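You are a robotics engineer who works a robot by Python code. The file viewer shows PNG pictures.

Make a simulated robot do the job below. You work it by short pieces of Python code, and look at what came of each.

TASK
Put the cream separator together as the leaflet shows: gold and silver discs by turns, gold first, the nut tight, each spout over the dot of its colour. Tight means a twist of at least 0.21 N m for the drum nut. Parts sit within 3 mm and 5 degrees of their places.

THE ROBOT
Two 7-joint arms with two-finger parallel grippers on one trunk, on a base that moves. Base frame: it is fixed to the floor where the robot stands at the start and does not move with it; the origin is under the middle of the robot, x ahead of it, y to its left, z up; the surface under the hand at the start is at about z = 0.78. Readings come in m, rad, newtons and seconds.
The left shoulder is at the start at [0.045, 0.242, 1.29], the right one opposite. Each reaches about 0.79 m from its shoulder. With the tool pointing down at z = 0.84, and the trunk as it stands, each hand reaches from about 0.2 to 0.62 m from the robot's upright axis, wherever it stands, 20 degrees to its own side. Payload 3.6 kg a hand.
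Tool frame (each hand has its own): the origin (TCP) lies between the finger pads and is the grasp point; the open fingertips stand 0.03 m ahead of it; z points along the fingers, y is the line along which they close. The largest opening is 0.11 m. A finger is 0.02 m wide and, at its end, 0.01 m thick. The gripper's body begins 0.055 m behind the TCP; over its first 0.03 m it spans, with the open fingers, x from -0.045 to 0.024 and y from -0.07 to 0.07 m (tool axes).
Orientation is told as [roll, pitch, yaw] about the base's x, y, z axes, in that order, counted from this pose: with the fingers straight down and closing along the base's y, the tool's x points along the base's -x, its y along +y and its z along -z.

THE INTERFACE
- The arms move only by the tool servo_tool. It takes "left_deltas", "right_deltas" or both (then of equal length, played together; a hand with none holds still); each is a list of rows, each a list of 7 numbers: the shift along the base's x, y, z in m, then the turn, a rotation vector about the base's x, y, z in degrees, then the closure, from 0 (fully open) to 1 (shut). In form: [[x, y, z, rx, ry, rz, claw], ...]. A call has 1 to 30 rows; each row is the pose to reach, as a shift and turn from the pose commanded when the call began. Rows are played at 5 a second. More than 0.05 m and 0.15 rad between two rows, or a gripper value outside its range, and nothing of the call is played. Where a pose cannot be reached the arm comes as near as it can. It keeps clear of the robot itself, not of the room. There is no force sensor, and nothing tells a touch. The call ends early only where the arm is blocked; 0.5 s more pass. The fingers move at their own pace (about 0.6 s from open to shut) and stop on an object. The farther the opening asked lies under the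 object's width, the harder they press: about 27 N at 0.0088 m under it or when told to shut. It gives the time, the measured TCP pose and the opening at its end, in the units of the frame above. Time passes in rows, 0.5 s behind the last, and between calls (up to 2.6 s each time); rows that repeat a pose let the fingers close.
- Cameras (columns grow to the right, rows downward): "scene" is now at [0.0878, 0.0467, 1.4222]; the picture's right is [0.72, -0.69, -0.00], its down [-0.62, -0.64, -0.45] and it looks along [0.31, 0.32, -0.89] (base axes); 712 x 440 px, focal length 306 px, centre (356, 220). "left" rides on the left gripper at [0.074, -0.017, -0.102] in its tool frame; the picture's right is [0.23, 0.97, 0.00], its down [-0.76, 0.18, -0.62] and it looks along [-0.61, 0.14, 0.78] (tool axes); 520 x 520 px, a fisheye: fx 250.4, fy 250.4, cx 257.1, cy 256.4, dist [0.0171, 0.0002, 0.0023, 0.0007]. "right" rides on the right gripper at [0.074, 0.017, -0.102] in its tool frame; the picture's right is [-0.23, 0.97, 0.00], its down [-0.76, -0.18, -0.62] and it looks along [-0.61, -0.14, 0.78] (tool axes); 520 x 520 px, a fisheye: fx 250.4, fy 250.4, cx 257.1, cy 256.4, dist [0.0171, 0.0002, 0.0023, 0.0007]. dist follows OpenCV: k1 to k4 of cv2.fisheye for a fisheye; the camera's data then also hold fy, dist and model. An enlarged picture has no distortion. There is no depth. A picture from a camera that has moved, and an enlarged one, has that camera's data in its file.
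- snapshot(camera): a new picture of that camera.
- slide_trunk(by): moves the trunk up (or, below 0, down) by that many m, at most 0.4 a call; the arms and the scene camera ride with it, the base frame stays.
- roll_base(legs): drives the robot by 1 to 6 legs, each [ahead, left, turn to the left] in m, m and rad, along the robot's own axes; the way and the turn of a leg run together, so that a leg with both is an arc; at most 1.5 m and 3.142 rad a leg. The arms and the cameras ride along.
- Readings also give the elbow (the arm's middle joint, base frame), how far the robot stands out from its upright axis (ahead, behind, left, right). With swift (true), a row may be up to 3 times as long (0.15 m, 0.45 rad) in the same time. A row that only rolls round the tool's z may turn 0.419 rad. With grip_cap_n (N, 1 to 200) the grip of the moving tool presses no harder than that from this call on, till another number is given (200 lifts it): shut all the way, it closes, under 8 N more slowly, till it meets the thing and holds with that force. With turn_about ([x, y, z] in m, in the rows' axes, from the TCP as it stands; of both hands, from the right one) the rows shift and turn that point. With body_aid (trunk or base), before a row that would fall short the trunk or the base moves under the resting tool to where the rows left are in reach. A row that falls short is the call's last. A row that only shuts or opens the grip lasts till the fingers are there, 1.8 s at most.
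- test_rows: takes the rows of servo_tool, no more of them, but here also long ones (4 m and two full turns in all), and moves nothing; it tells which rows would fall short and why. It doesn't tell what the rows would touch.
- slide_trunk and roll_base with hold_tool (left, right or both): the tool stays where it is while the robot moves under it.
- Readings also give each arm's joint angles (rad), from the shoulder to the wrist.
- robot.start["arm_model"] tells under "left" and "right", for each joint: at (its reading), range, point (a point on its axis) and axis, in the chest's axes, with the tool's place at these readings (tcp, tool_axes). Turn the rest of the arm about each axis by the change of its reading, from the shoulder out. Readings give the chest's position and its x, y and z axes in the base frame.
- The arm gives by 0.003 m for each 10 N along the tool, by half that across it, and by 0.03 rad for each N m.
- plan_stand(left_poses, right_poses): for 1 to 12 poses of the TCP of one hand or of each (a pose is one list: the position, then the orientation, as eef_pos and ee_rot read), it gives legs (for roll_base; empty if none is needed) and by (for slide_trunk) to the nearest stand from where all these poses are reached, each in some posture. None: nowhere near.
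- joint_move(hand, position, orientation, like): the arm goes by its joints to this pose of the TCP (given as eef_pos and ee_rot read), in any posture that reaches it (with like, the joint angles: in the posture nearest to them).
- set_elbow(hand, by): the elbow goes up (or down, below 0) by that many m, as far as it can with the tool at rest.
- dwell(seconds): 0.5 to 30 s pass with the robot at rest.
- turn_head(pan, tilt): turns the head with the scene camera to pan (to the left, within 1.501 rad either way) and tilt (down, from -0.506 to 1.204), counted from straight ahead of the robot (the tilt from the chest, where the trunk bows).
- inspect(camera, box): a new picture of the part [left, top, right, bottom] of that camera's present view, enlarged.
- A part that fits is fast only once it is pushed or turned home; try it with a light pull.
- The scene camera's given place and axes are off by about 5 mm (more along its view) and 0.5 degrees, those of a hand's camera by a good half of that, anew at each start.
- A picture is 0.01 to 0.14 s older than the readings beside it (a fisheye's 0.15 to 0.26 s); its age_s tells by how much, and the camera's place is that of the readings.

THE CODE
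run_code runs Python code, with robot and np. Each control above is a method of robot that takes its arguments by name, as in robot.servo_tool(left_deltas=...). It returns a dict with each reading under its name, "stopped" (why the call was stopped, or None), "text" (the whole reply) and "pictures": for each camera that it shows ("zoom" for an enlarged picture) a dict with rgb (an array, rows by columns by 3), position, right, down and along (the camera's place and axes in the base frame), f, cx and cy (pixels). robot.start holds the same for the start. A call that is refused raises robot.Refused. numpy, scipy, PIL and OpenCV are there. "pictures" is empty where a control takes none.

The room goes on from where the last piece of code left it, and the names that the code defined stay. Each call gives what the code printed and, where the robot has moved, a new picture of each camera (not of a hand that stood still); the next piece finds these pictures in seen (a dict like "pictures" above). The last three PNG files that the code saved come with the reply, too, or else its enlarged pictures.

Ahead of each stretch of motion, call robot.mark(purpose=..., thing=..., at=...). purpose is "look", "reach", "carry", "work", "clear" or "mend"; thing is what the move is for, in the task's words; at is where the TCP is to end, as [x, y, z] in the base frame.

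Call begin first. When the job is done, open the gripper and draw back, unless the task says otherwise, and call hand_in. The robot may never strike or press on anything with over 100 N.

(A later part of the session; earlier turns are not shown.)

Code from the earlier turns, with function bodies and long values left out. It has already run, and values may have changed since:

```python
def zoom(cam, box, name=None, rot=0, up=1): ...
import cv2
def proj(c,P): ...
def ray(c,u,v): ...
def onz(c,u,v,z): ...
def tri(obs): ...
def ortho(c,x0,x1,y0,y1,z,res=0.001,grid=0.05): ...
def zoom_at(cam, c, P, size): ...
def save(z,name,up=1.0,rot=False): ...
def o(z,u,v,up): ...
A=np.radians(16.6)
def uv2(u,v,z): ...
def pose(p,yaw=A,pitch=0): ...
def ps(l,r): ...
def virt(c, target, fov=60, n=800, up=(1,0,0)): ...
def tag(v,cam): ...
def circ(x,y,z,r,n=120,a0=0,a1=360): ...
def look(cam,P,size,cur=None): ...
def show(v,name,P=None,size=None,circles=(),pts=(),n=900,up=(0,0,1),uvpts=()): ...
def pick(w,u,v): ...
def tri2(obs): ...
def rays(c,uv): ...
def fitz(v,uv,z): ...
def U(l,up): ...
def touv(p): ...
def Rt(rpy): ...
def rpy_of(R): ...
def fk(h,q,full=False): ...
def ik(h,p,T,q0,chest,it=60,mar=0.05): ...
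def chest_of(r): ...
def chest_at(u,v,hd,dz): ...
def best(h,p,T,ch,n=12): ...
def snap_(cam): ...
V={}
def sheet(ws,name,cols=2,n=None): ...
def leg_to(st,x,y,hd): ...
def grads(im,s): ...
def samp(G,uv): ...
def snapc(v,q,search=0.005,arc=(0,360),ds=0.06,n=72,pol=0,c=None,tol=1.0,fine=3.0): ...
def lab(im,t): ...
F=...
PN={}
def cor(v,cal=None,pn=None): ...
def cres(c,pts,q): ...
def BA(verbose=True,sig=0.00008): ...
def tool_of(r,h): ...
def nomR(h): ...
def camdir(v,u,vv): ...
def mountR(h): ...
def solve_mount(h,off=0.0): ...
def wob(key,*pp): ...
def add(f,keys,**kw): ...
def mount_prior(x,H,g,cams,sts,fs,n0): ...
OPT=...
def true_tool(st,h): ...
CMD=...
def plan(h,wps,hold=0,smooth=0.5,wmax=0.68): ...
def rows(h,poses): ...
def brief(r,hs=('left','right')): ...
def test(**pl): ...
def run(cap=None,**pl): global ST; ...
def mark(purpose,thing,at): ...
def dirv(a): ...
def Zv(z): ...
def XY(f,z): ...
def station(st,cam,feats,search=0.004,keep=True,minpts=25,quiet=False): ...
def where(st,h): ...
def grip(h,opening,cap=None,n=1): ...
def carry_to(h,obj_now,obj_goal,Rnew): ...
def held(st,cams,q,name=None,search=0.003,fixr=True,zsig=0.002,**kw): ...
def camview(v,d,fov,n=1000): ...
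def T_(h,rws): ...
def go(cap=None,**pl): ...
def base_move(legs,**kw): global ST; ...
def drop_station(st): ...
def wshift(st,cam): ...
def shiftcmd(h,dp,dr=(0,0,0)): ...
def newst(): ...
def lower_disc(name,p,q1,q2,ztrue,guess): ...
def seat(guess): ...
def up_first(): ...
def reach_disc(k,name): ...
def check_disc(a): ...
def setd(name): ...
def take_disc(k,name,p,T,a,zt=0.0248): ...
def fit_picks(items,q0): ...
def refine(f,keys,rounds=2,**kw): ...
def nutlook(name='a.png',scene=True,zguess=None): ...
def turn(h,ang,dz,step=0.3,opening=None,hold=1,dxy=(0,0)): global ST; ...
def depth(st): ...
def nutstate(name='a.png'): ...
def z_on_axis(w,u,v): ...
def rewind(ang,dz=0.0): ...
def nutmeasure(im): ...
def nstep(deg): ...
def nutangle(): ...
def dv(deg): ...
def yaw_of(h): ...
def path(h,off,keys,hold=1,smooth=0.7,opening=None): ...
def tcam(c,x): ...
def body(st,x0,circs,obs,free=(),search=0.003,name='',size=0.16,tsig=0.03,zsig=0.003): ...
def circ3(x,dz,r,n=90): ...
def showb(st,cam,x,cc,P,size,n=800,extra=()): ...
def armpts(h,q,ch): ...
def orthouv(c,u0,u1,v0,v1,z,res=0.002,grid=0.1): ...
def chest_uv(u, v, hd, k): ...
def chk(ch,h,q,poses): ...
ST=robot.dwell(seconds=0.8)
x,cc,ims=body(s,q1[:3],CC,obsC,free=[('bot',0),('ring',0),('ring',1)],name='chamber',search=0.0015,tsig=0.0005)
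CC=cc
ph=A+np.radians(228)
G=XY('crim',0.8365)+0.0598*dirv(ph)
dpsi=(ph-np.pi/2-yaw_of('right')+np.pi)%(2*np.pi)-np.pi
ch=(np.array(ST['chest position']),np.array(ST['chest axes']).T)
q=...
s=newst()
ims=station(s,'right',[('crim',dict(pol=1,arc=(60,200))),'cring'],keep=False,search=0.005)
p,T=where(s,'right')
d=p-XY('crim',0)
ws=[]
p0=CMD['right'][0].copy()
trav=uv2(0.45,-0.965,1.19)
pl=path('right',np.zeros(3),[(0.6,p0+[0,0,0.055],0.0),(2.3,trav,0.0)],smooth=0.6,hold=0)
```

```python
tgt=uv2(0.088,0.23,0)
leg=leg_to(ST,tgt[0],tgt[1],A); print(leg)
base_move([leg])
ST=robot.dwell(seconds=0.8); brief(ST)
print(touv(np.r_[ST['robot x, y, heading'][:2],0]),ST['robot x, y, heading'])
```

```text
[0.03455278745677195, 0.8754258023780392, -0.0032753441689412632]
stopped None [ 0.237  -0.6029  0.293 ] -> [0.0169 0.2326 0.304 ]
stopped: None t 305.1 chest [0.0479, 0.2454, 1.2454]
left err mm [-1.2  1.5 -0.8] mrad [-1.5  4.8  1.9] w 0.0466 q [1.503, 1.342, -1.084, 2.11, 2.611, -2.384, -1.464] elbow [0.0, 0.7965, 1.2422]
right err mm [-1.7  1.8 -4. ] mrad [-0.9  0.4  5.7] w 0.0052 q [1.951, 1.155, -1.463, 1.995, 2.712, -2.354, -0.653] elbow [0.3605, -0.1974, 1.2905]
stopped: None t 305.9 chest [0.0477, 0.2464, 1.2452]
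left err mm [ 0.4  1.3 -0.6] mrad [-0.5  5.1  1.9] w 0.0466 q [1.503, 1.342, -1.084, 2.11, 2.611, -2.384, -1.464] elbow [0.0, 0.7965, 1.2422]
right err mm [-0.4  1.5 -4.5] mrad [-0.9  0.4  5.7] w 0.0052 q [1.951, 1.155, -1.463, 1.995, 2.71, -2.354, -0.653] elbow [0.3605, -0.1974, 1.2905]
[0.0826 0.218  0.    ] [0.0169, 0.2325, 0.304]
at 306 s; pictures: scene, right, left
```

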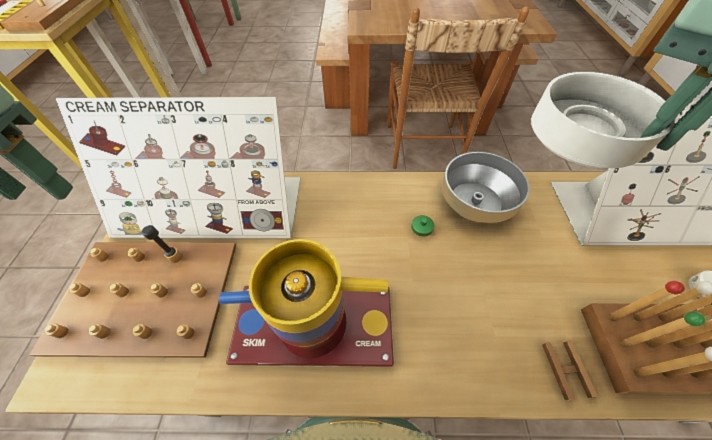

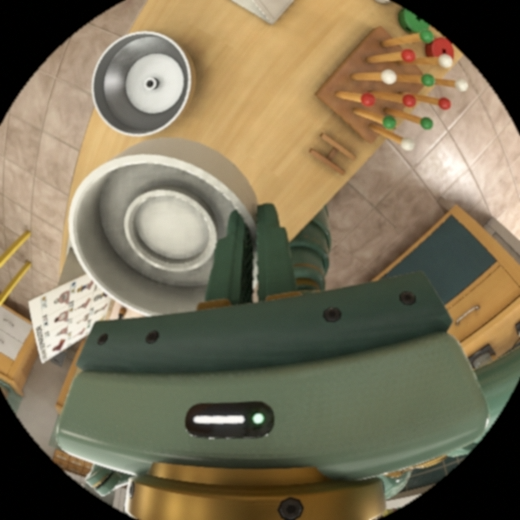

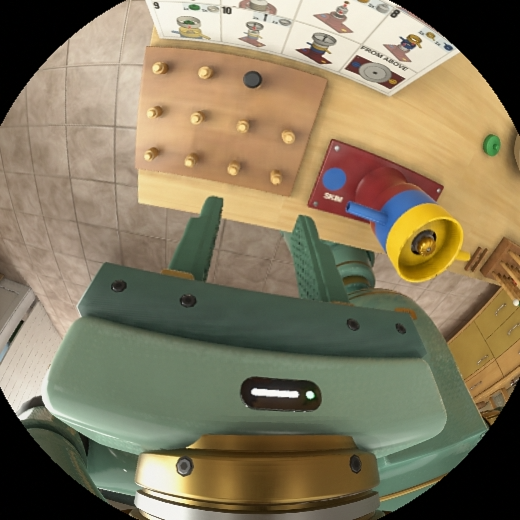

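```python
TR=('trim',dict(pol=1,arc=(-80,80))); FE=('fedge',dict(pol=1,arc=(-70,70)))
s=newst()
ims=station(s,'scene',['spin','ydot',TR,FE,('ybot',dict(arc=(-50,50)))],keep=False,search=0.006)
ims+=station(s,'left',['bdot','spin',FE,('ybot',dict(arc=(-60,60)))],keep=False,search=0.006)
ims+=station(s,'right',[('trim',dict(pol=1)),('tboss',dict(pol=1))],keep=False,search=0.006)
where(s,'left'); p,T=where(s,'right')
sheet(ims,'a.png',cols=6)
c0=p+T@np.array([0,-0.0595,0.0095])
x,_,im2=body(s,c0,CC,[('scene','rim',dict(arc=(170,290),pol=1)),('scene','bot',dict(arc=(-60,30),pol=1)),('right','ring',dict(pol=1,arc=(-40,230))),('right','rim',dict(arc=(70,190),pol=1)),('scene','ring',dict(pol=1,arc=(90,270)))],name='chamber in hand',search=0.002)
print('in tool',np.round(T.T@(x[:3]-p)*1000,2))
sheet(im2,'b.png',cols=5)
```

```text
94 scene dpose [-0.06 -0.3   0.27 -0.58 -0.01 -0.42] {'spin': (72, 0.03), 'ydot': (72, 0.04), 'trim': (72, 0.12), 'fedge': (65, 0.11), 'ybot': (72, 0.09)}
94 left dpose [ 0.97 -0.23 -0.94 -0.25  0.79  0.15] {'bdot': (72, 0.05), 'spin': (72, 0.04), 'fedge': (72, 0.11), 'ybot': (72, 0.08)}
94 right dpose [-1.17 -0.64  2.46 -1.9   1.14  0.56] {'trim': (72, 0.23), 'tboss': (72, 0.08)}
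left true-cmd mm [0.87 0.6  0.74] mrad [-1.7  4.1 -1.6]
right true-cmd mm [ 0.25  2.06 -4.26] mrad [-0.8  2.5  6.9]
chamber in hand xyz [ 514.63  100.11 1177.41] off axis [ 226.13 -308.06] tilt mrad [-13.    6.2] sd [0.08 0.08 0.06 1.77 1.34]
   {'rim': [0.0, 62.8], 'rimin': [0.0, 59.4], 'ring': [-25.16, 32.96], 'bot': [-38.28, 62.8]} [('scene', 'rim', 69, 0.19), ('scene', 'bot', 64, 0.18), ('right', 'ring', 72, 0.17), ('right', 'rim', 71, 0.33), ('scene', 'ring', 71, 0.16)]
in tool [  1.08 -59.33   8.23]
at 306 s; pictures: a.png, b.png
```

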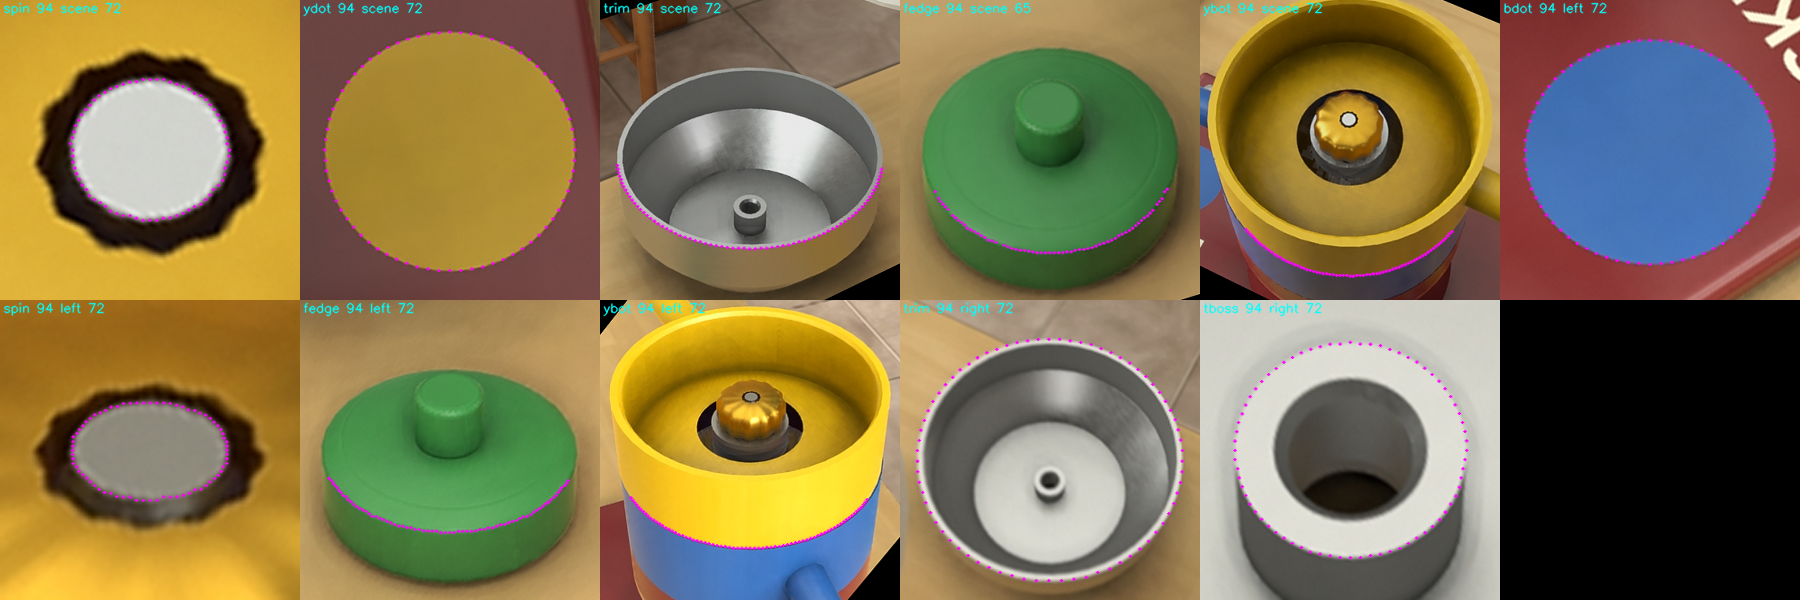

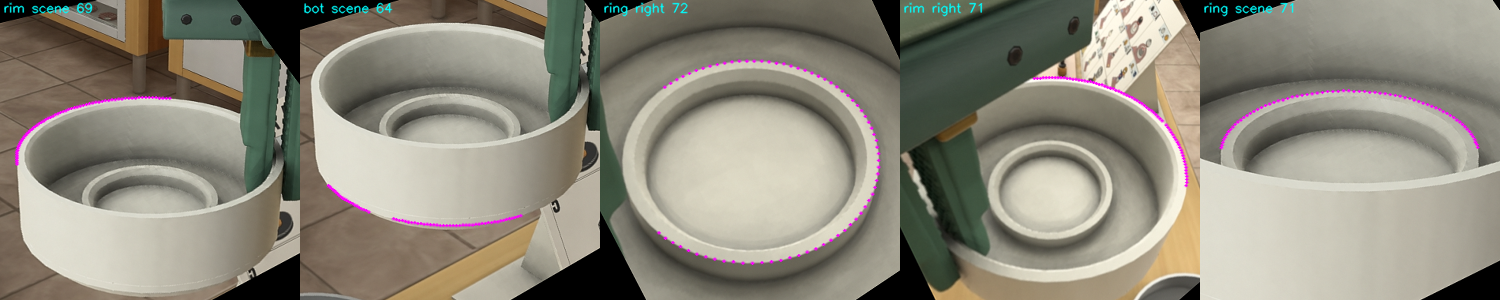

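```python
shiftcmd('right',(0.2,2.0,-2.5),(0,1.5,6)); shiftcmd('left',(0.8,0.6,0.7),(-1.5,3,-1.5))
offC=np.array([0.001,-0.0593,0.0085])   # rim centre in the tool
S=XY('yseat',0); c0=CMD['right'][0]+CMD['right'][1]@offC
dpsi=(A+np.pi-yaw_of('right')+np.pi)%(2*np.pi)-np.pi; print(np.degrees(dpsi))
dd=S-c0; dd[2]=0; dd/=np.linalg.norm(dd)
pl=path('right',offC,[(1.7,S-0.06*dd+[0,0,1.078],dpsi*0.9),(2.2,S+[0,0,1.066],dpsi),(2.5,S+[0,0,1.050],dpsi)],smooth=0.6,hold=2)
for x_ in pl:
    c=x_[0]+x_[1]@offC; print(np.round([np.hypot(*(c-S)[:2]),c[2]-0.0455],3),end=' ')
mark('carry','float chamber',pl[-1][0]-[0,0,0.02])
go(right=pl)
s=newst()
ims=station(s,'scene',['ydot',TR,FE,('ybot',dict(arc=(-50,50))),('bbot',dict(arc=(-50,50)))],keep=False)
ims+=station(s,'left',['bdot',FE,('ybot',dict(arc=(-60,60))),('bbot',dict(arc=(-60,60)))],keep=False)
ims+=station(s,'right',['ydot',FE,('ybot',dict(arc=(-50,50)))],keep=False)
p,T=where(s,'right')
sheet(ims,'a.png',cols=6)
obsC=[('scene','ring',dict(pol=1)),('right','ring',dict(pol=1,arc=(-40,230))),('left','ring',dict(pol=1,arc=(100,260))),('scene','bot',dict(arc=(-60,10),pol=1)),('left','bot',dict(arc=(-70,70),pol=1)),('right','bot',dict(arc=(-20,45),pol=1)),('scene','rim',dict(arc=(170,290),pol=1))]
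x,_,im2=body(s,p+T@offC,CC,obsC,name='chamber',search=0.0015)
print('in tool',np.round(T.T@(x[:3]-p)*1000,2))
sheet(im2,'b.png',cols=4)
ws=[showb(s,cam,x,CC,x[:3]-[0,0,0.03],0.17,n=640) for cam in('scene','right','left')]
sheet(ws,'c.png',cols=3)
```

```text
41.025996079290806
rows 16 max step 0.036 max turn 0.073
[0.375 1.131] [0.357 1.126] [0.327 1.116] [0.291 1.105] [0.254 1.093] [0.218 1.082] [0.182 1.071] [0.145 1.059] [0.109 1.048] [0.075 1.038] [0.046 1.03 ] [0.023 1.025] [0.008 1.018] [0.001 1.011] [0.    1.006] [0.    1.004] [0.    1.004] [0.    1.004] 18 rows: every row is in reach
stopped: None t 309.6 chest [0.0476, 0.2469, 1.2449]
right err mm [-2.2 -1.3 -0.5] mrad [ 1.8 -4.  -0.1] w 0.0052 q [1.604, 0.15, -1.501, 2.026, 2.213, -2.032, -0.576] elbow [0.4421, 0.0968, 1.2229]
95 scene dpose [ 0.13 -0.7   0.07 -1.3  -0.26 -0.59] {'ydot': (72, 0.06), 'trim': (72, 0.11), 'fedge': (67, 0.09), 'ybot': (72, 0.08), 'bbot': (62, 0.14)}
95 left dpose [ 1.13 -0.35 -0.91 -0.27  1.01  0.31] {'bdot': (72, 0.05), 'fedge': (72, 0.13), 'ybot': (72, 0.08), 'bbot': (60, 0.09)}
95 right dpose [ 1.04  0.44  0.57 -0.52  0.15 -0.64] {'ydot': (72, 0.04), 'ybot': (61, 0.09)}
right true-cmd mm [-1.38 -1.39 -0.01] mrad [ 1.8 -3.1 -0.7]
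chamber xyz [ 287.06  406.79 1049.26] off axis [-1.45 -1.38] tilt mrad [-1.8 -7.5] sd [0.06 0.06 0.05 1.61 2.26]
   {'rim': [0.0, 62.8], 'rimin': [0.0, 59.4], 'ring': [-25.16, 32.96], 'bot': [-38.28, 62.8]} [('scene', 'ring', 47, 0.08), ('right', 'ring', 72, 0.06), ('left', 'ring', 72, 0.06), ('scene', 'bot', 71, 0.11), ('left', 'bot', 72, 0.16), ('right', 'bot', 72, 0.1), ('scene', 'rim', 60, 0.13)]
in tool [  0.49 -59.74   9.28]
at 310 s; pictures: scene, right, a.png, b.png, c.png
```

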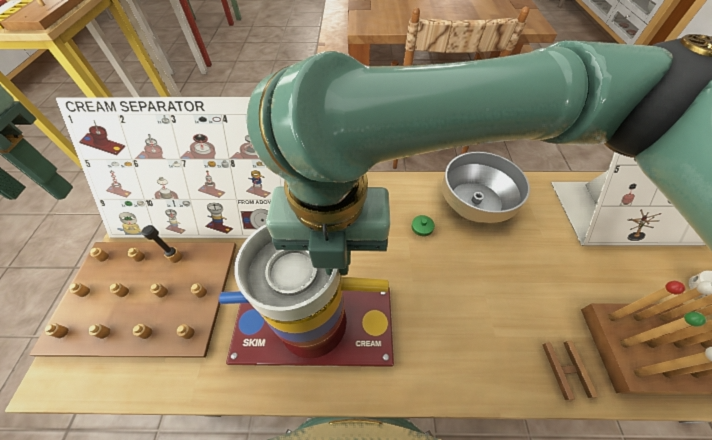

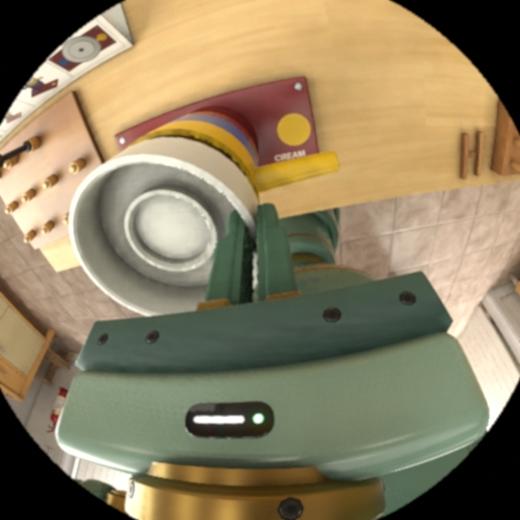

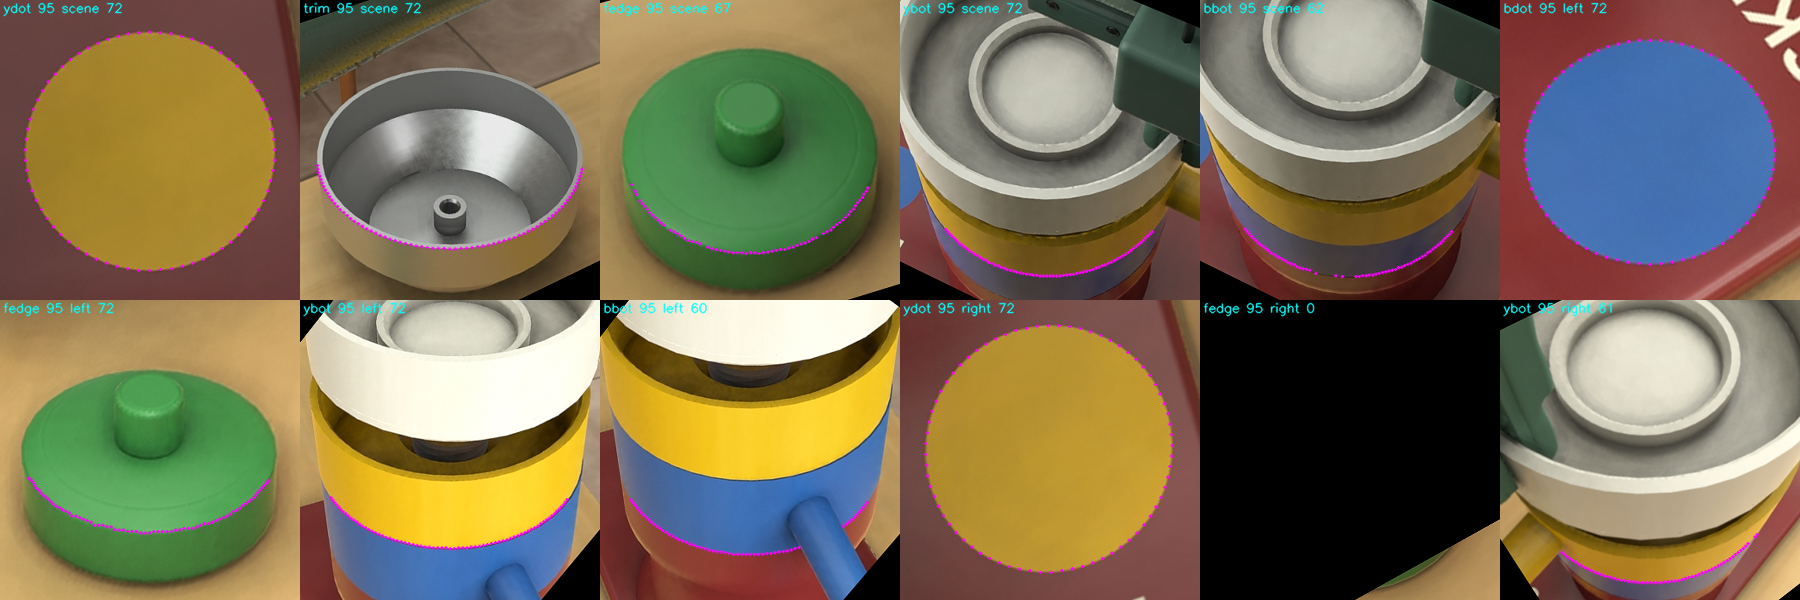

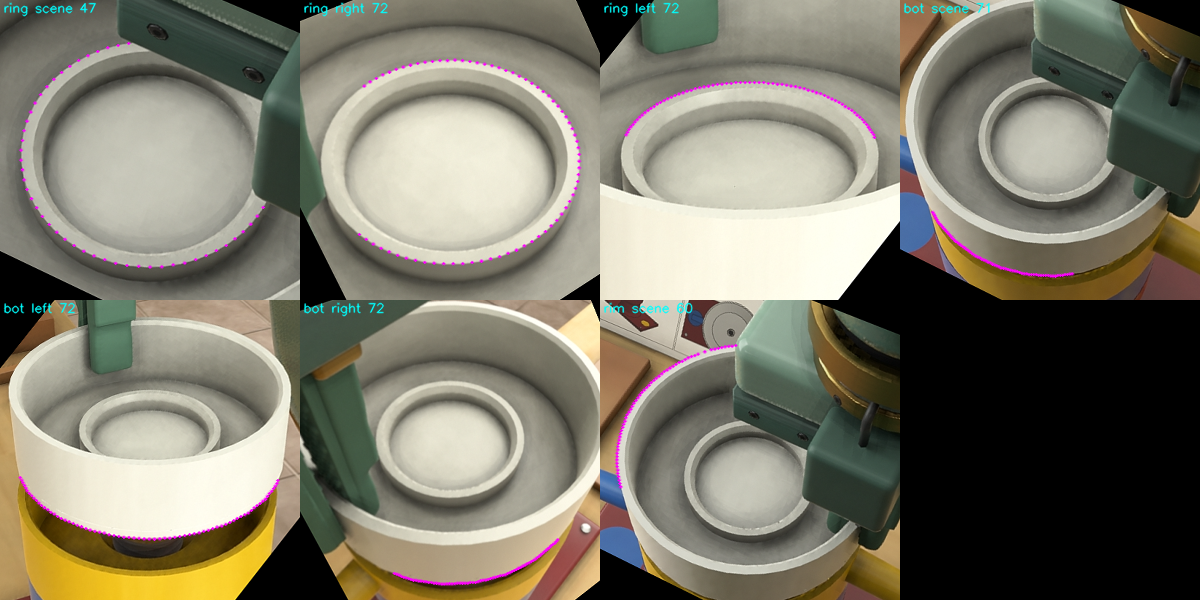

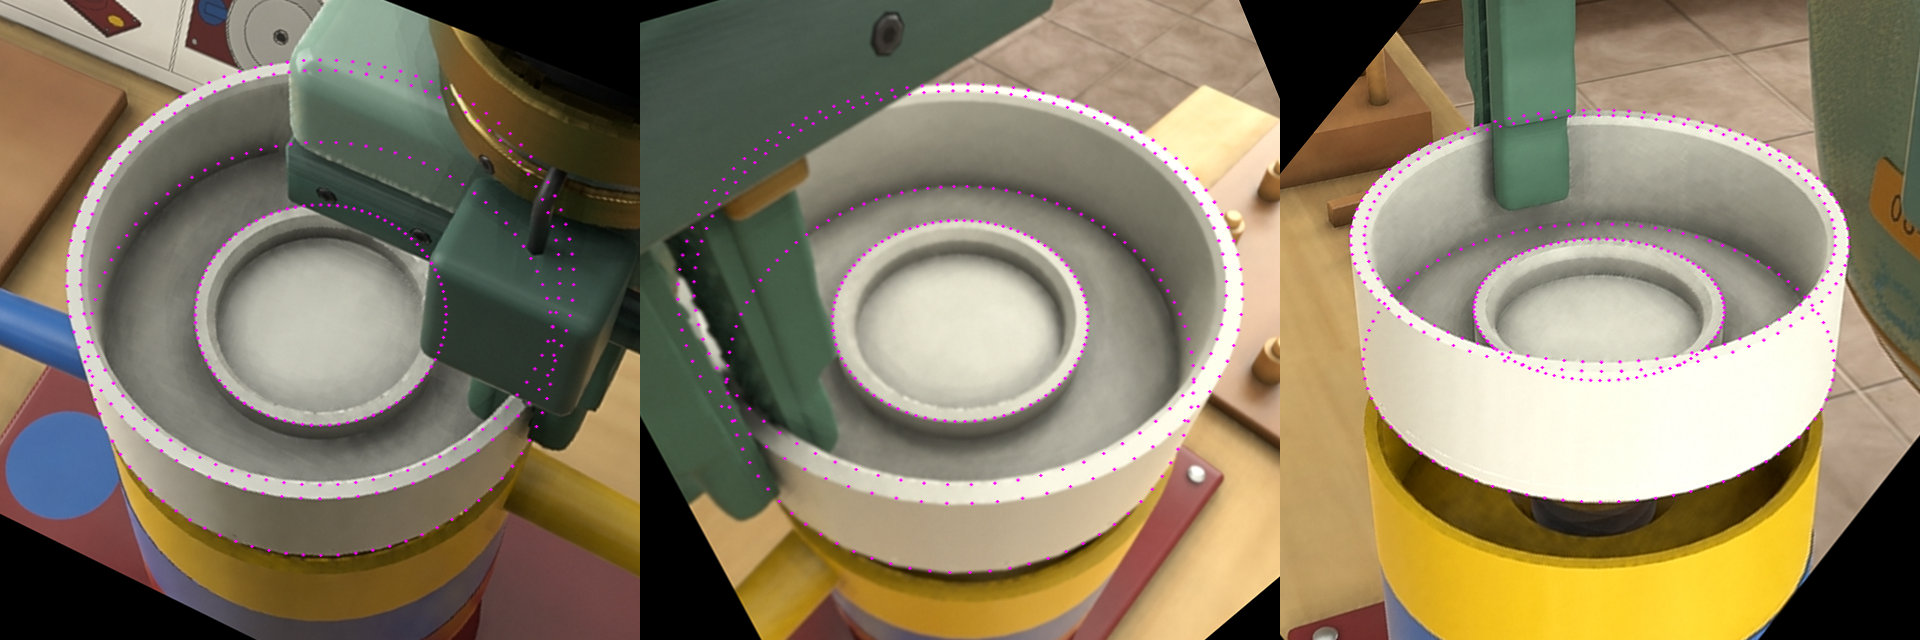

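```python
p0=CMD['right'][0].copy(); dxy=np.array([0.0014,0.0011,0])
pl=plan('right',[(p0+dxy+[0,0,-0.009],None,None,0.03),(p0+dxy+[0,0,-0.0214],None,None,0.02)],hold=1)
mark('carry','float chamber',pl[-1][0])
go(right=pl)
s=newst()
ims=station(s,'scene',['ydot',TR,FE,('ybot',dict(arc=(-50,50))),('bbot',dict(arc=(-50,50)))],keep=False)
ims+=station(s,'left',['bdot',FE,('ybot',dict(arc=(-60,60))),('bbot',dict(arc=(-60,60)))],keep=False)
ims+=station(s,'right',['ydot',('ybot',dict(arc=(-50,50)))],keep=False)
p,T=where(s,'right')
x,_,im2=body(s,XY('yseat',1.029),CC,obsC,name='chamber',search=0.0015)
ws=[showb(s,cam,x,{},x[:3]-[0,0,0.03],0.17,n=640) for cam in('scene','right','left')]
sheet(ws,'c.png',cols=3)
```

```text
9 rows: every row is in reach
stopped: None t 311.5 chest [0.0476, 0.2467, 1.2449]
right err mm [-0.3 -0.7 -0.9] mrad [ 2.3  1.4 -1.1] w 0.0052 q [1.548, 0.154, -1.522, 2.016, 2.147, -2.021, -0.599] elbow [0.4389, 0.0973, 1.2091]
96 scene dpose [ 0.09 -0.46  0.22 -0.9  -0.13 -0.61] {'ydot': (72, 0.06), 'trim': (72, 0.12), 'fedge': (68, 0.1), 'ybot': (72, 0.08), 'bbot': (70, 0.11)}
96 left dpose [ 0.81 -0.28 -0.77 -0.15  1.1   0.13] {'bdot': (72, 0.06), 'fedge': (72, 0.11), 'ybot': (72, 0.09), 'bbot': (60, 0.12)}
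96 right dpose [ 0.3   1.15  0.22  1.44  1.16 -1.49] {'ydot': (72, 0.04), 'ybot': (63, 0.09)}
right true-cmd mm [-0.84 -0.51  0.72] mrad [ 4.2 -0.2  0.3]
chamber xyz [ 289.08  408.51 1028.83] off axis [0.58 0.34] tilt mrad [ 2.4 -0.2] sd [0.07 0.06 0.05 1.78 2.55]
   {'rim': [0.0, 62.8], 'rimin': [0.0, 59.4], 'ring': [-25.16, 32.96], 'bot': [-38.28, 62.8]} [('scene', 'ring', 47, 0.28), ('right', 'ring', 72, 0.19), ('left', 'ring', 72, 0.16), ('scene', 'bot', 69, 0.37), ('left', 'bot', 72, 0.26), ('right', 'bot', 69, 0.32), ('scene', 'rim', 59, 0.31)]
at 312 s; pictures: scene, right, c.png
```

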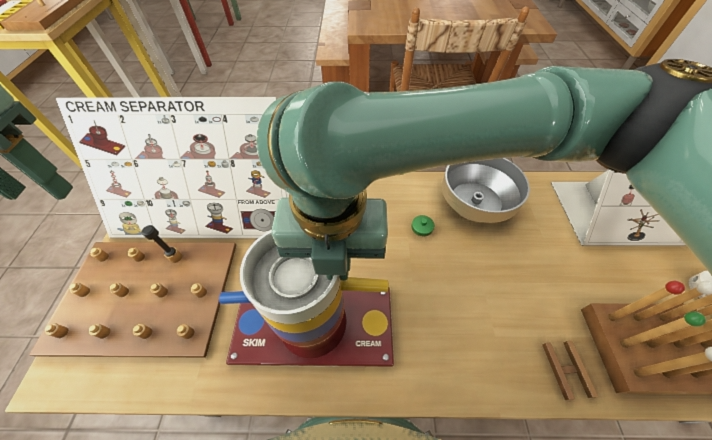

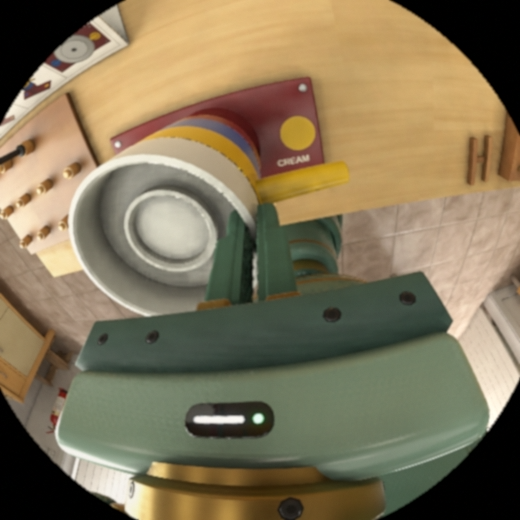

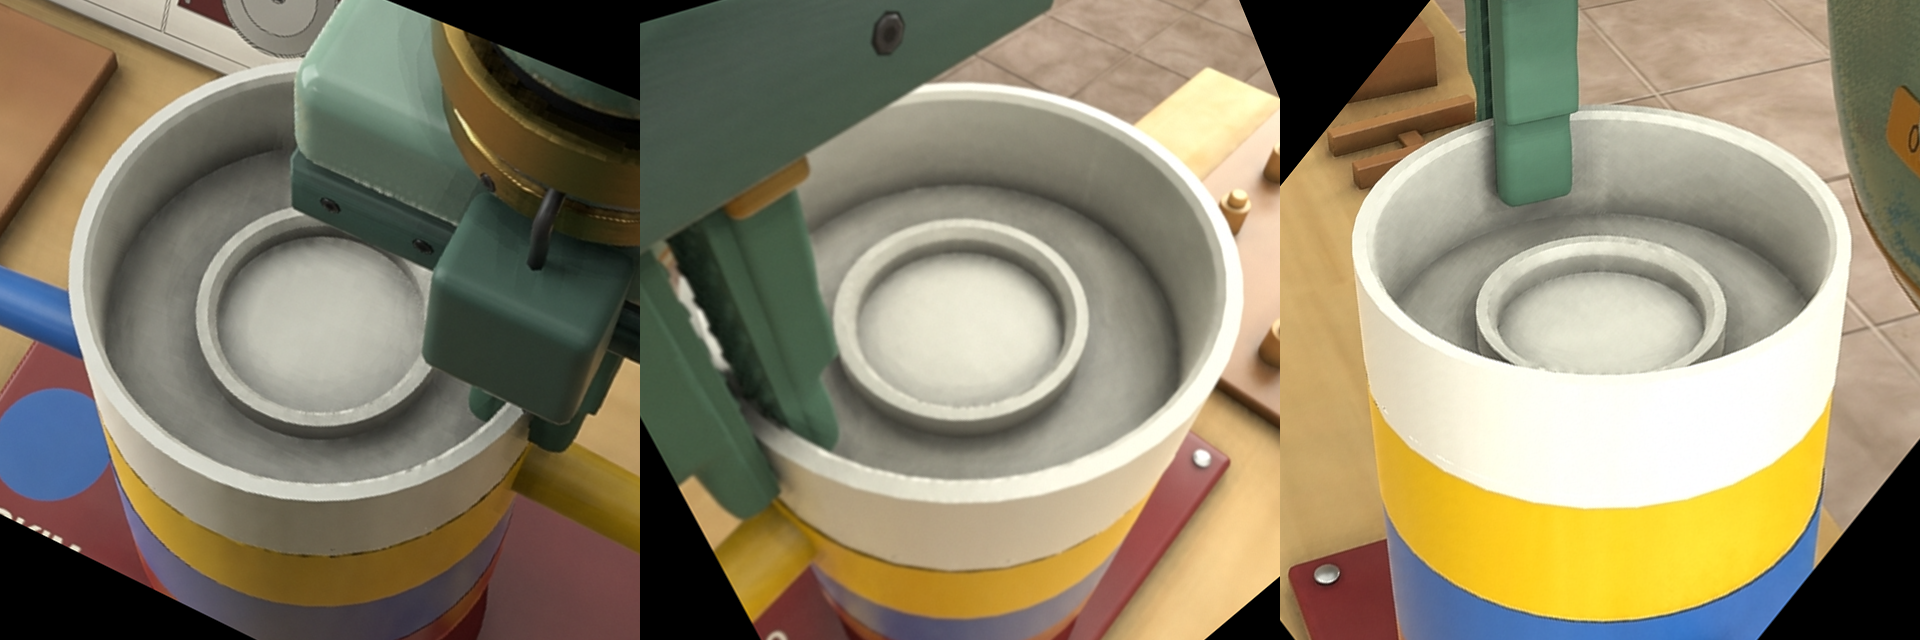

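```python
shiftcmd('right',(-0.6,-0.4,0.8))
p0=CMD['right'][0].copy()
mark('clear','float chamber',p0)
grip('right',0.02)
G=np.array([0.5730,0.2497,0.8315])
pl=path('right',np.zeros(3),[(0.5,p0+[0,0,0.045],0.0),(1.0,uv2(0.48,0.19,1.06),0.0,0.032),(2.2,G+[0,0,0.05],0.0),(2.8,G,0.0)],smooth=0.5,hold=1)
mark('reach','float',G)
go(right=pl)
s=newst()
ims=station(s,'scene',['ydot',('bbot',dict(arc=(-50,50))),TR],keep=False)
ims+=station(s,'left',['bdot',('bbot',dict(arc=(-60,60)))],keep=False)
ims+=station(s,'right',[FE,('trim',dict(pol=1,arc=(-50,50)))],keep=False)
p,T=where(s,'right'); print('knob in tool',np.round(T.T@(F['fknob'][:3]-p)*1000,2))
obsC2=[('scene','ring',dict(pol=1)),('left','ring',dict(pol=1,arc=(100,260))),('scene','bot',dict(arc=(-50,50),pol=1)),('left','bot',dict(arc=(-70,70),pol=1)),('scene','rim',dict(arc=(120,240),pol=1))]
x,_,im2=body(s,XY('yseat',1.029),CC,obsC2,name='chamber seated',search=0.0015)
XCS=x.copy()
sheet(ims+im2,'a.png',cols=6)
P=F['fknob'][:3]; ws=[]
for cam in('scene','right','left'):
    v=look(cam,P,0.08,V[s,cam,'all']); v['st']=(s,cam); ws.append(show(v,None,P,0.08,n=600))
sheet(ws,'b.png',cols=3)
```

```text
stopped: None t 312.1 chest [0.0476, 0.2468, 1.2449]
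right err mm [-0.1 -0.7 -2.5] mrad [-5.6  0.   0.9] w 0.0201 q [1.552, 0.147, -1.527, 2.009, 2.154, -2.023, -0.599] elbow [0.4393, 0.0959, 1.2071]
rows 17 max step 0.0409 max turn 0.0
18 rows: every row is in reach
stopped: None t 315.9 chest [0.0476, 0.2467, 1.2455]
right err mm [-0.4 -1.5 -0.5] mrad [-5.  -1.9  2.9] w 0.0313 q [1.065, 0.34, -1.232, 1.117, 1.532, -1.707, -1.89] elbow [0.407, 0.0203, 1.0809]
97 scene dpose [ 0.19  0.15 -0.03  0.36 -0.1   0.2 ] {'ydot': (72, 0.06), 'bbot': (70, 0.11), 'trim': (41, 0.28)}
97 left dpose [ 0.81  0.07 -0.7   0.22  1.46  0.08] {'bdot': (72, 0.05), 'bbot': (60, 0.09)}
97 right dpose [-0.25  1.15  0.24 -0.06 -0.45  0.37] {'fedge': (58, 0.06), 'trim': (25, 0.14)}
right true-cmd mm [ 0.08 -1.16  0.23] mrad [-2.7  2.   1.3]
knob in tool [ 0.35 -1.19 21.79]
chamber seated xyz [ 289.37  408.16 1028.77] off axis [ 0.86 -0.01] tilt mrad [3.3 1.5] sd [0.09 0.06 0.06 1.8  2.71]
   {'rim': [0.0, 62.8], 'rimin': [0.0, 59.4], 'ring': [-25.16, 32.96], 'bot': [-38.28, 62.8]} [('scene', 'ring', 72, 0.06), ('left', 'ring', 72, 0.05), ('scene', 'bot', 69, 0.13), ('left', 'bot', 72, 0.13), ('scene', 'rim', 69, 0.1)]
at 316 s; pictures: scene, right, a.png, b.png
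```

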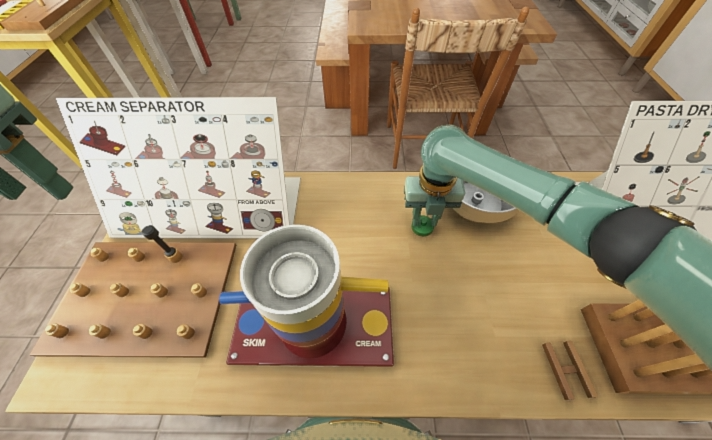

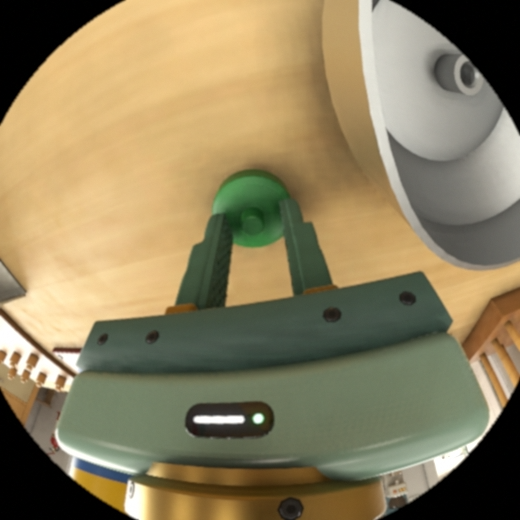

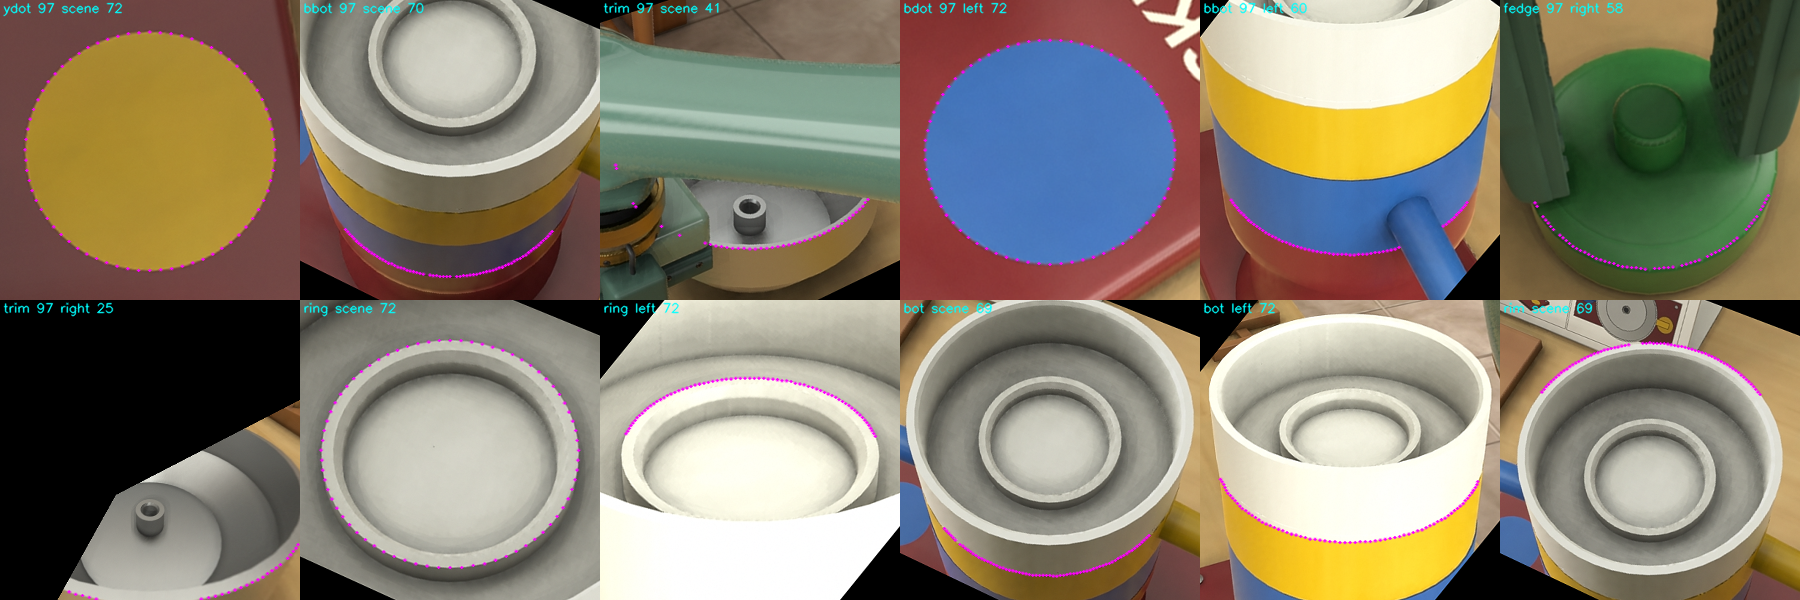

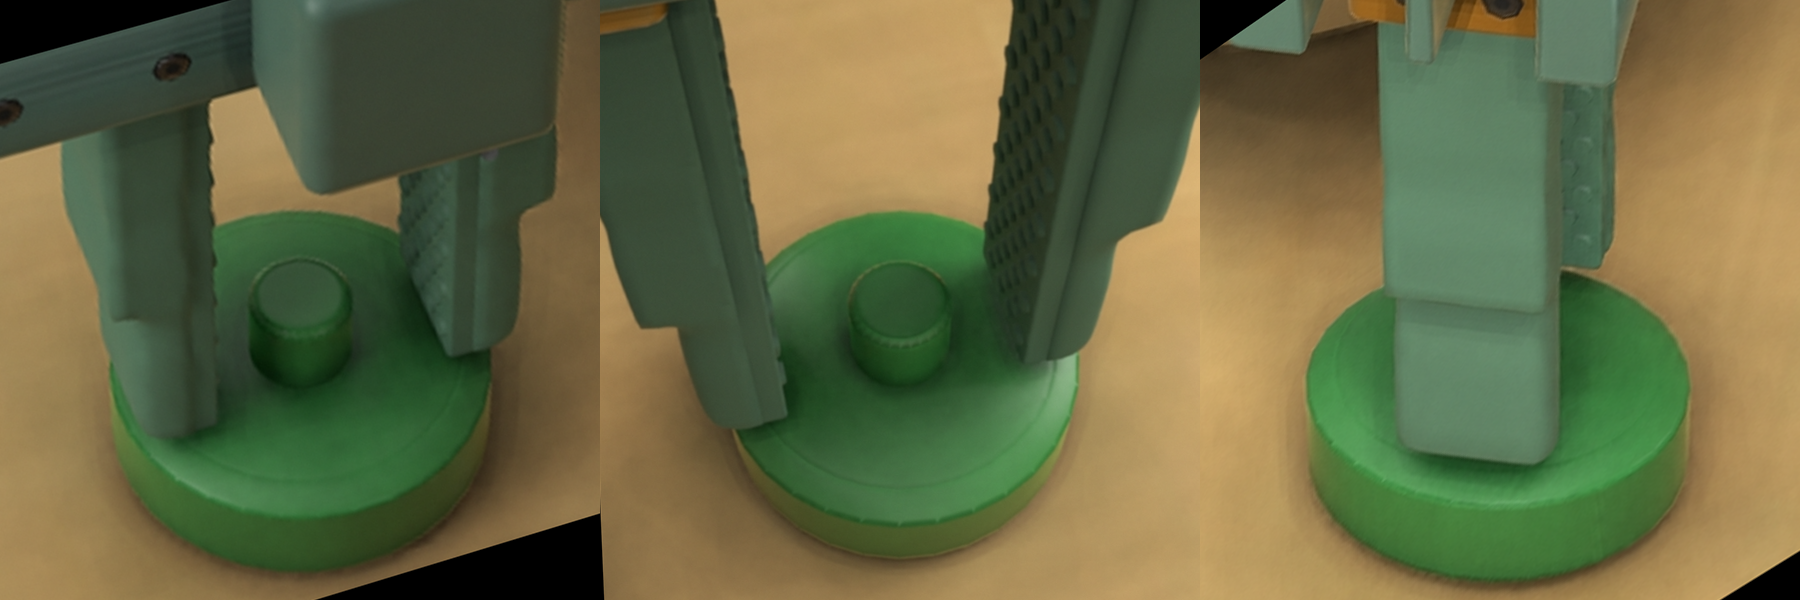

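```python
F['cseat']=np.r_[XCS[:3],0.0628]; F['cring']=np.r_[XCS[:2],XCS[2]+CC['ring'][0],CC['ring'][1]]; F['cbot']=np.r_[XCS[:2],XCS[2]+CC['bot'][0],0.0628]; OPT['cbot']=dict(pol=1)
p1=CMD['right'][0]+[-0.0001,0.0008,-0.002]; R_=CMD['right'][1]
run(right=[[p1,R_,0.026],[p1,R_,0.0]])
s=newst()
FC={'edge':(0,0.02545),'knob':(0.0146,0.0067),'foot':(-0.0143,0.02545)}
cur=snap_('right'); cur['st']=(s,'right'); V[s,'right','all']=cur; PN[s,'right']=PN['97','right']
p,T=true_tool(s,'right')
q,im2=held(s,['right'],F['fedge'],'float',zsig=0.0002,pol=1,arc=(-70,70))
print('in tool',np.round(T.T@(q[:3]-p)*1000,2))
v=look('right',P,0.08,cur); v['st']=(s,'right'); show(v,'a.png',P,0.08,n=600);
```

```text
stopped: None t 316.5 chest [0.0474, 0.2466, 1.2455]
right err mm [ 0.7 -0.7 -0.9] mrad [-5.6  0.   2.9] w 0.0123 q [1.063, 0.335, -1.232, 1.107, 1.529, -1.702, -1.895] elbow [0.4013, 0.0245, 1.0795]
float [573.5  249.98 795.34  25.45] off axis mm [ 284.99 -158.19] [('right', 60, 0.05)]
in tool [ 0.29  0.14 33.82]
at 317 s; pictures: scene, right, a.png
```

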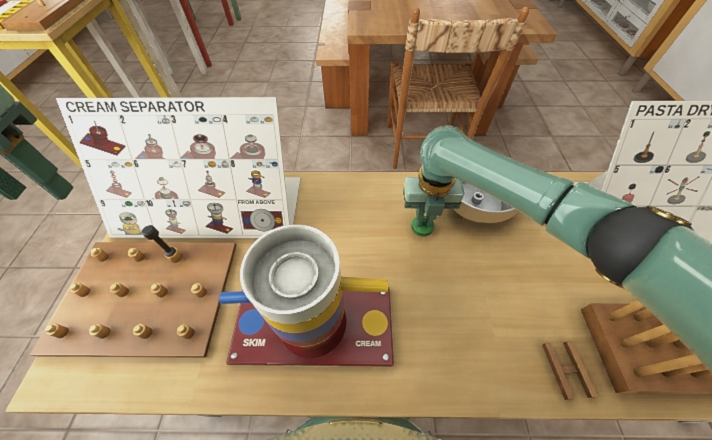

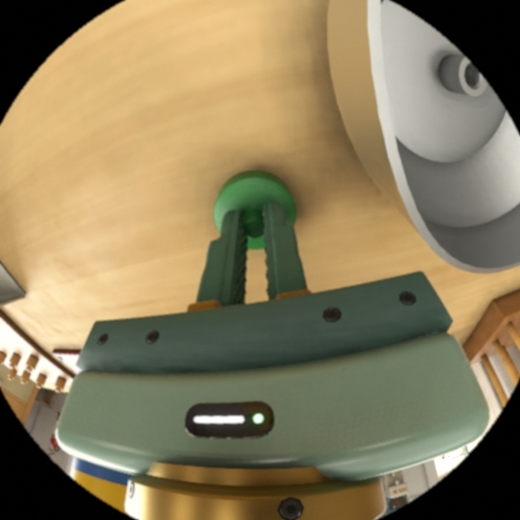

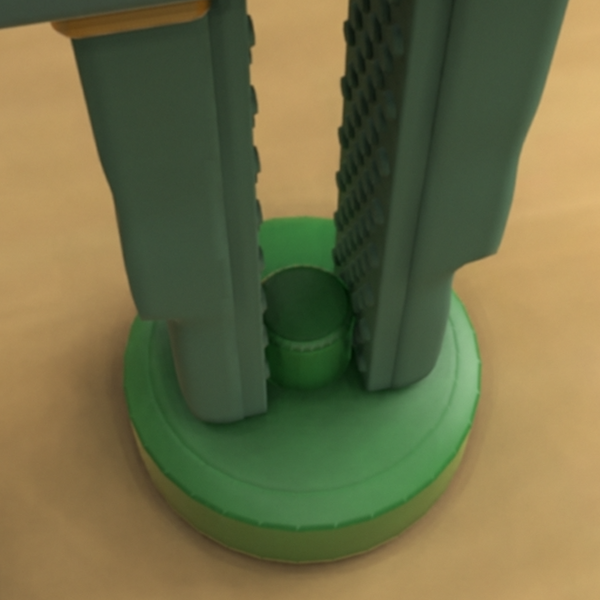

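```python
offF=np.array([0.0003,0.0001,0.0486])
ims=station(s,'scene',['ydot',('bbot',dict(arc=(-50,50))),'cring'],keep=False)
ims+=station(s,'left',['bdot',('bbot',dict(arc=(-60,60))),('cring',dict(arc=(100,260)))],keep=False)
P=XY('cseat',0.999); ws=[]
for cam in('scene','left'):
    v=look(cam,P,0.08,V[s,cam,'all']); v['st']=(s,cam); ws.append(show(v,None,P,0.08,n=800,circles=[np.r_[XY('cseat',0.9945),0.027]]))
sheet(ws,'a.png')
```

```text
98 scene dpose [ 0.27  0.04 -0.02  0.07 -0.26  0.41] {'ydot': (72, 0.05), 'bbot': (70, 0.1), 'cring': (72, 0.05)}
98 left dpose [ 0.68  0.06 -1.24  0.13  1.05 -0.1 ] {'bdot': (72, 0.05), 'bbot': (60, 0.09), 'cring': (72, 0.05)}
at 317 s; pictures: a.png
```

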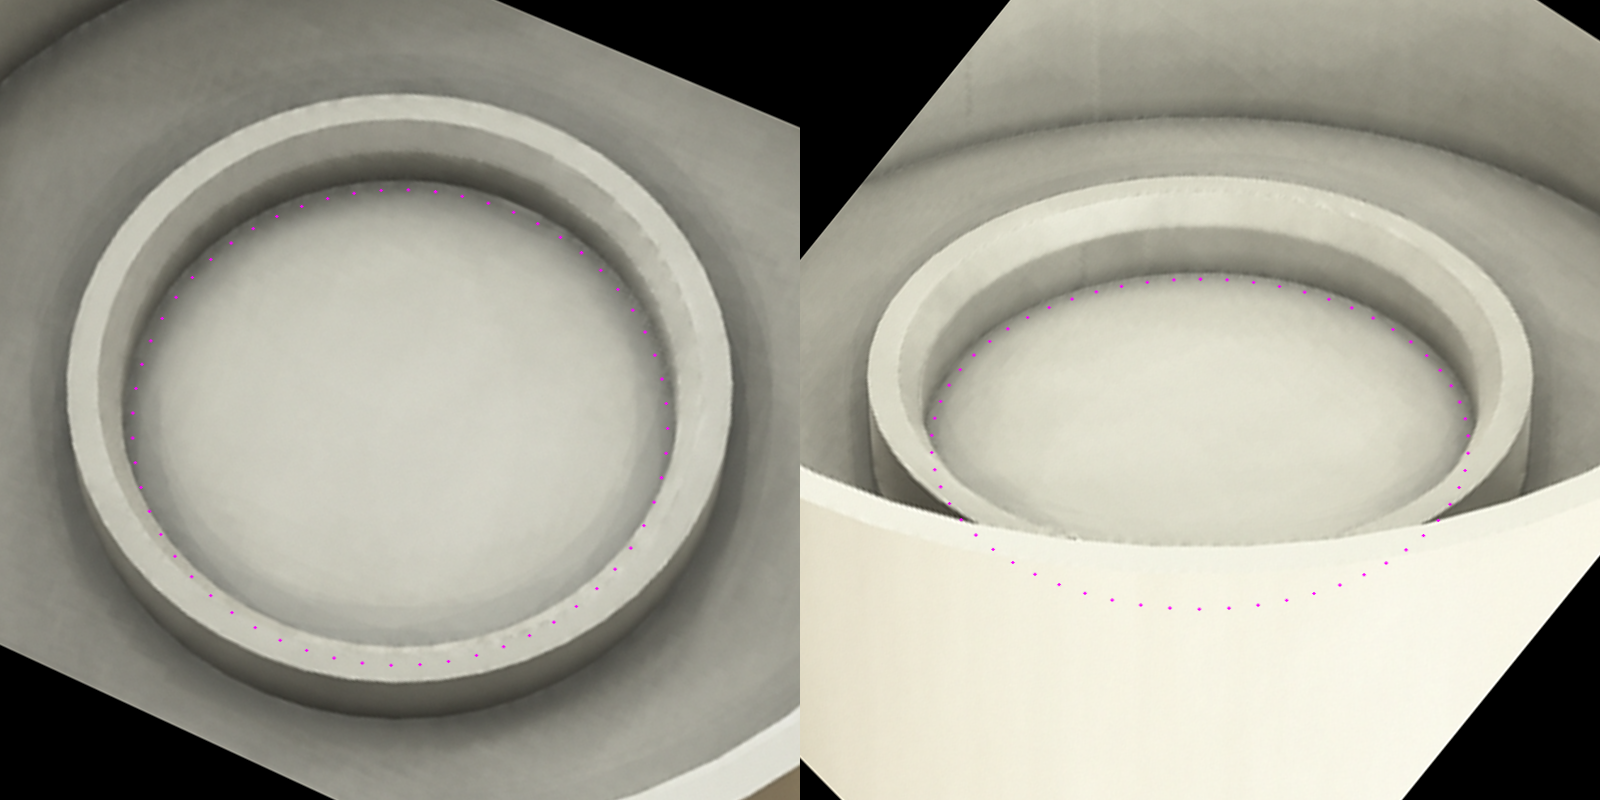

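```python
S=XY('cseat',0); c0=CMD['right'][0]+CMD['right'][1]@offF
dd=S-c0; dd[2]=0; dd/=np.linalg.norm(dd)
pl=path('right',offF,[(0.4,c0+[0,0,0.04],0.0),(1.8,S-0.13*dd+[0,0,1.048],0.0),(2.5,S+[0,0,1.052],0.0),(3.1,S+[0,0,1.009],0.0)],smooth=0.6,hold=2)
for x_ in pl:
    c=x_[0]+x_[1]@offF; print(np.round([np.hypot(*(c-S)[:2]),c[2]],3),end=' ')
mark('carry','float',pl[-1][0]-[0,0,0.0145])
go(right=pl)
s=newst()
ims=station(s,'scene',['ydot',('bbot',dict(arc=(-50,50))),TR,('cbot',dict(arc=(-50,50)))],keep=False)
ims+=station(s,'left',['bdot',('bbot',dict(arc=(-60,60))),('cbot',dict(arc=(-60,60)))],keep=False)
ims+=station(s,'right',['ydot',('cbot',dict(arc=(-50,50))),('cring',dict(arc=(-80,80)))],keep=False)
p,T=where(s,'right')
q,im2=held(s,['right','left','scene'],np.r_[p+T@np.array([0.0003,0.0001,0.0338]),0.02545],'float',pol=1,arc=(-70,70),search=0.0015)
print('off ring mm',np.round((q[:2]-F['cseat'][:2])*1000,2))
sheet(ims+im2,'a.png',cols=5)
```

```text
rows 19 max step 0.0414 max turn 0.0
[0.325 0.784] [0.325 0.794] [0.321 0.812] [0.308 0.837] [0.286 0.866] [0.259 0.897] [0.232 0.929] [0.205 0.96 ] [0.178 0.992] [0.15 1.02] [0.12 1.04] [0.086 1.049] [0.051 1.05 ] [0.022 1.048] [0.005 1.042] [0.   1.03] [0.    1.018] [0.    1.011] [0.    1.009] [0.    1.009] [0.    1.009] 21 rows: every row is in reach
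stopped: None t 320.8 chest [0.0484, 0.2451, 1.2479]
right err mm [-0.6  0.1 -1.9] mrad [-5.  -1.9  2.9] w 0.0123 q [1.595, -0.04, -1.508, 1.815, 2.196, -2.032, -0.6] elbow [0.4226, 0.1486, 1.2251]
99 scene dpose [ 0.56  0.09  0.12  0.15 -1.   -0.23] {'ydot': (72, 0.06), 'bbot': (70, 0.12), 'trim': (72, 0.13), 'cbot': (71, 0.12)}
99 left dpose [ 0.85 -0.44 -0.52 -0.46  1.2   0.3 ] {'bdot': (72, 0.06), 'bbot': (60, 0.13), 'cbot': (72, 0.11)}
99 right dpose [ 0.34  0.35  1.03  0.12 -0.76 -1.75] {'ydot': (64, 0.04), 'cbot': (51, 0.19), 'cring': (59, 0.07)}
right true-cmd mm [-1.33 -0.97 -1.58] mrad [-1.9  0.7  2.4]
float [ 287.98  407.09 1021.42   25.31] off axis mm [-0.52 -1.08] [('right', 61, 0.11), ('left', 60, 0.12), ('scene', 46, 0.16)]
off ring mm [-1.38 -1.07]
at 321 s; pictures: scene, right, a.png
```

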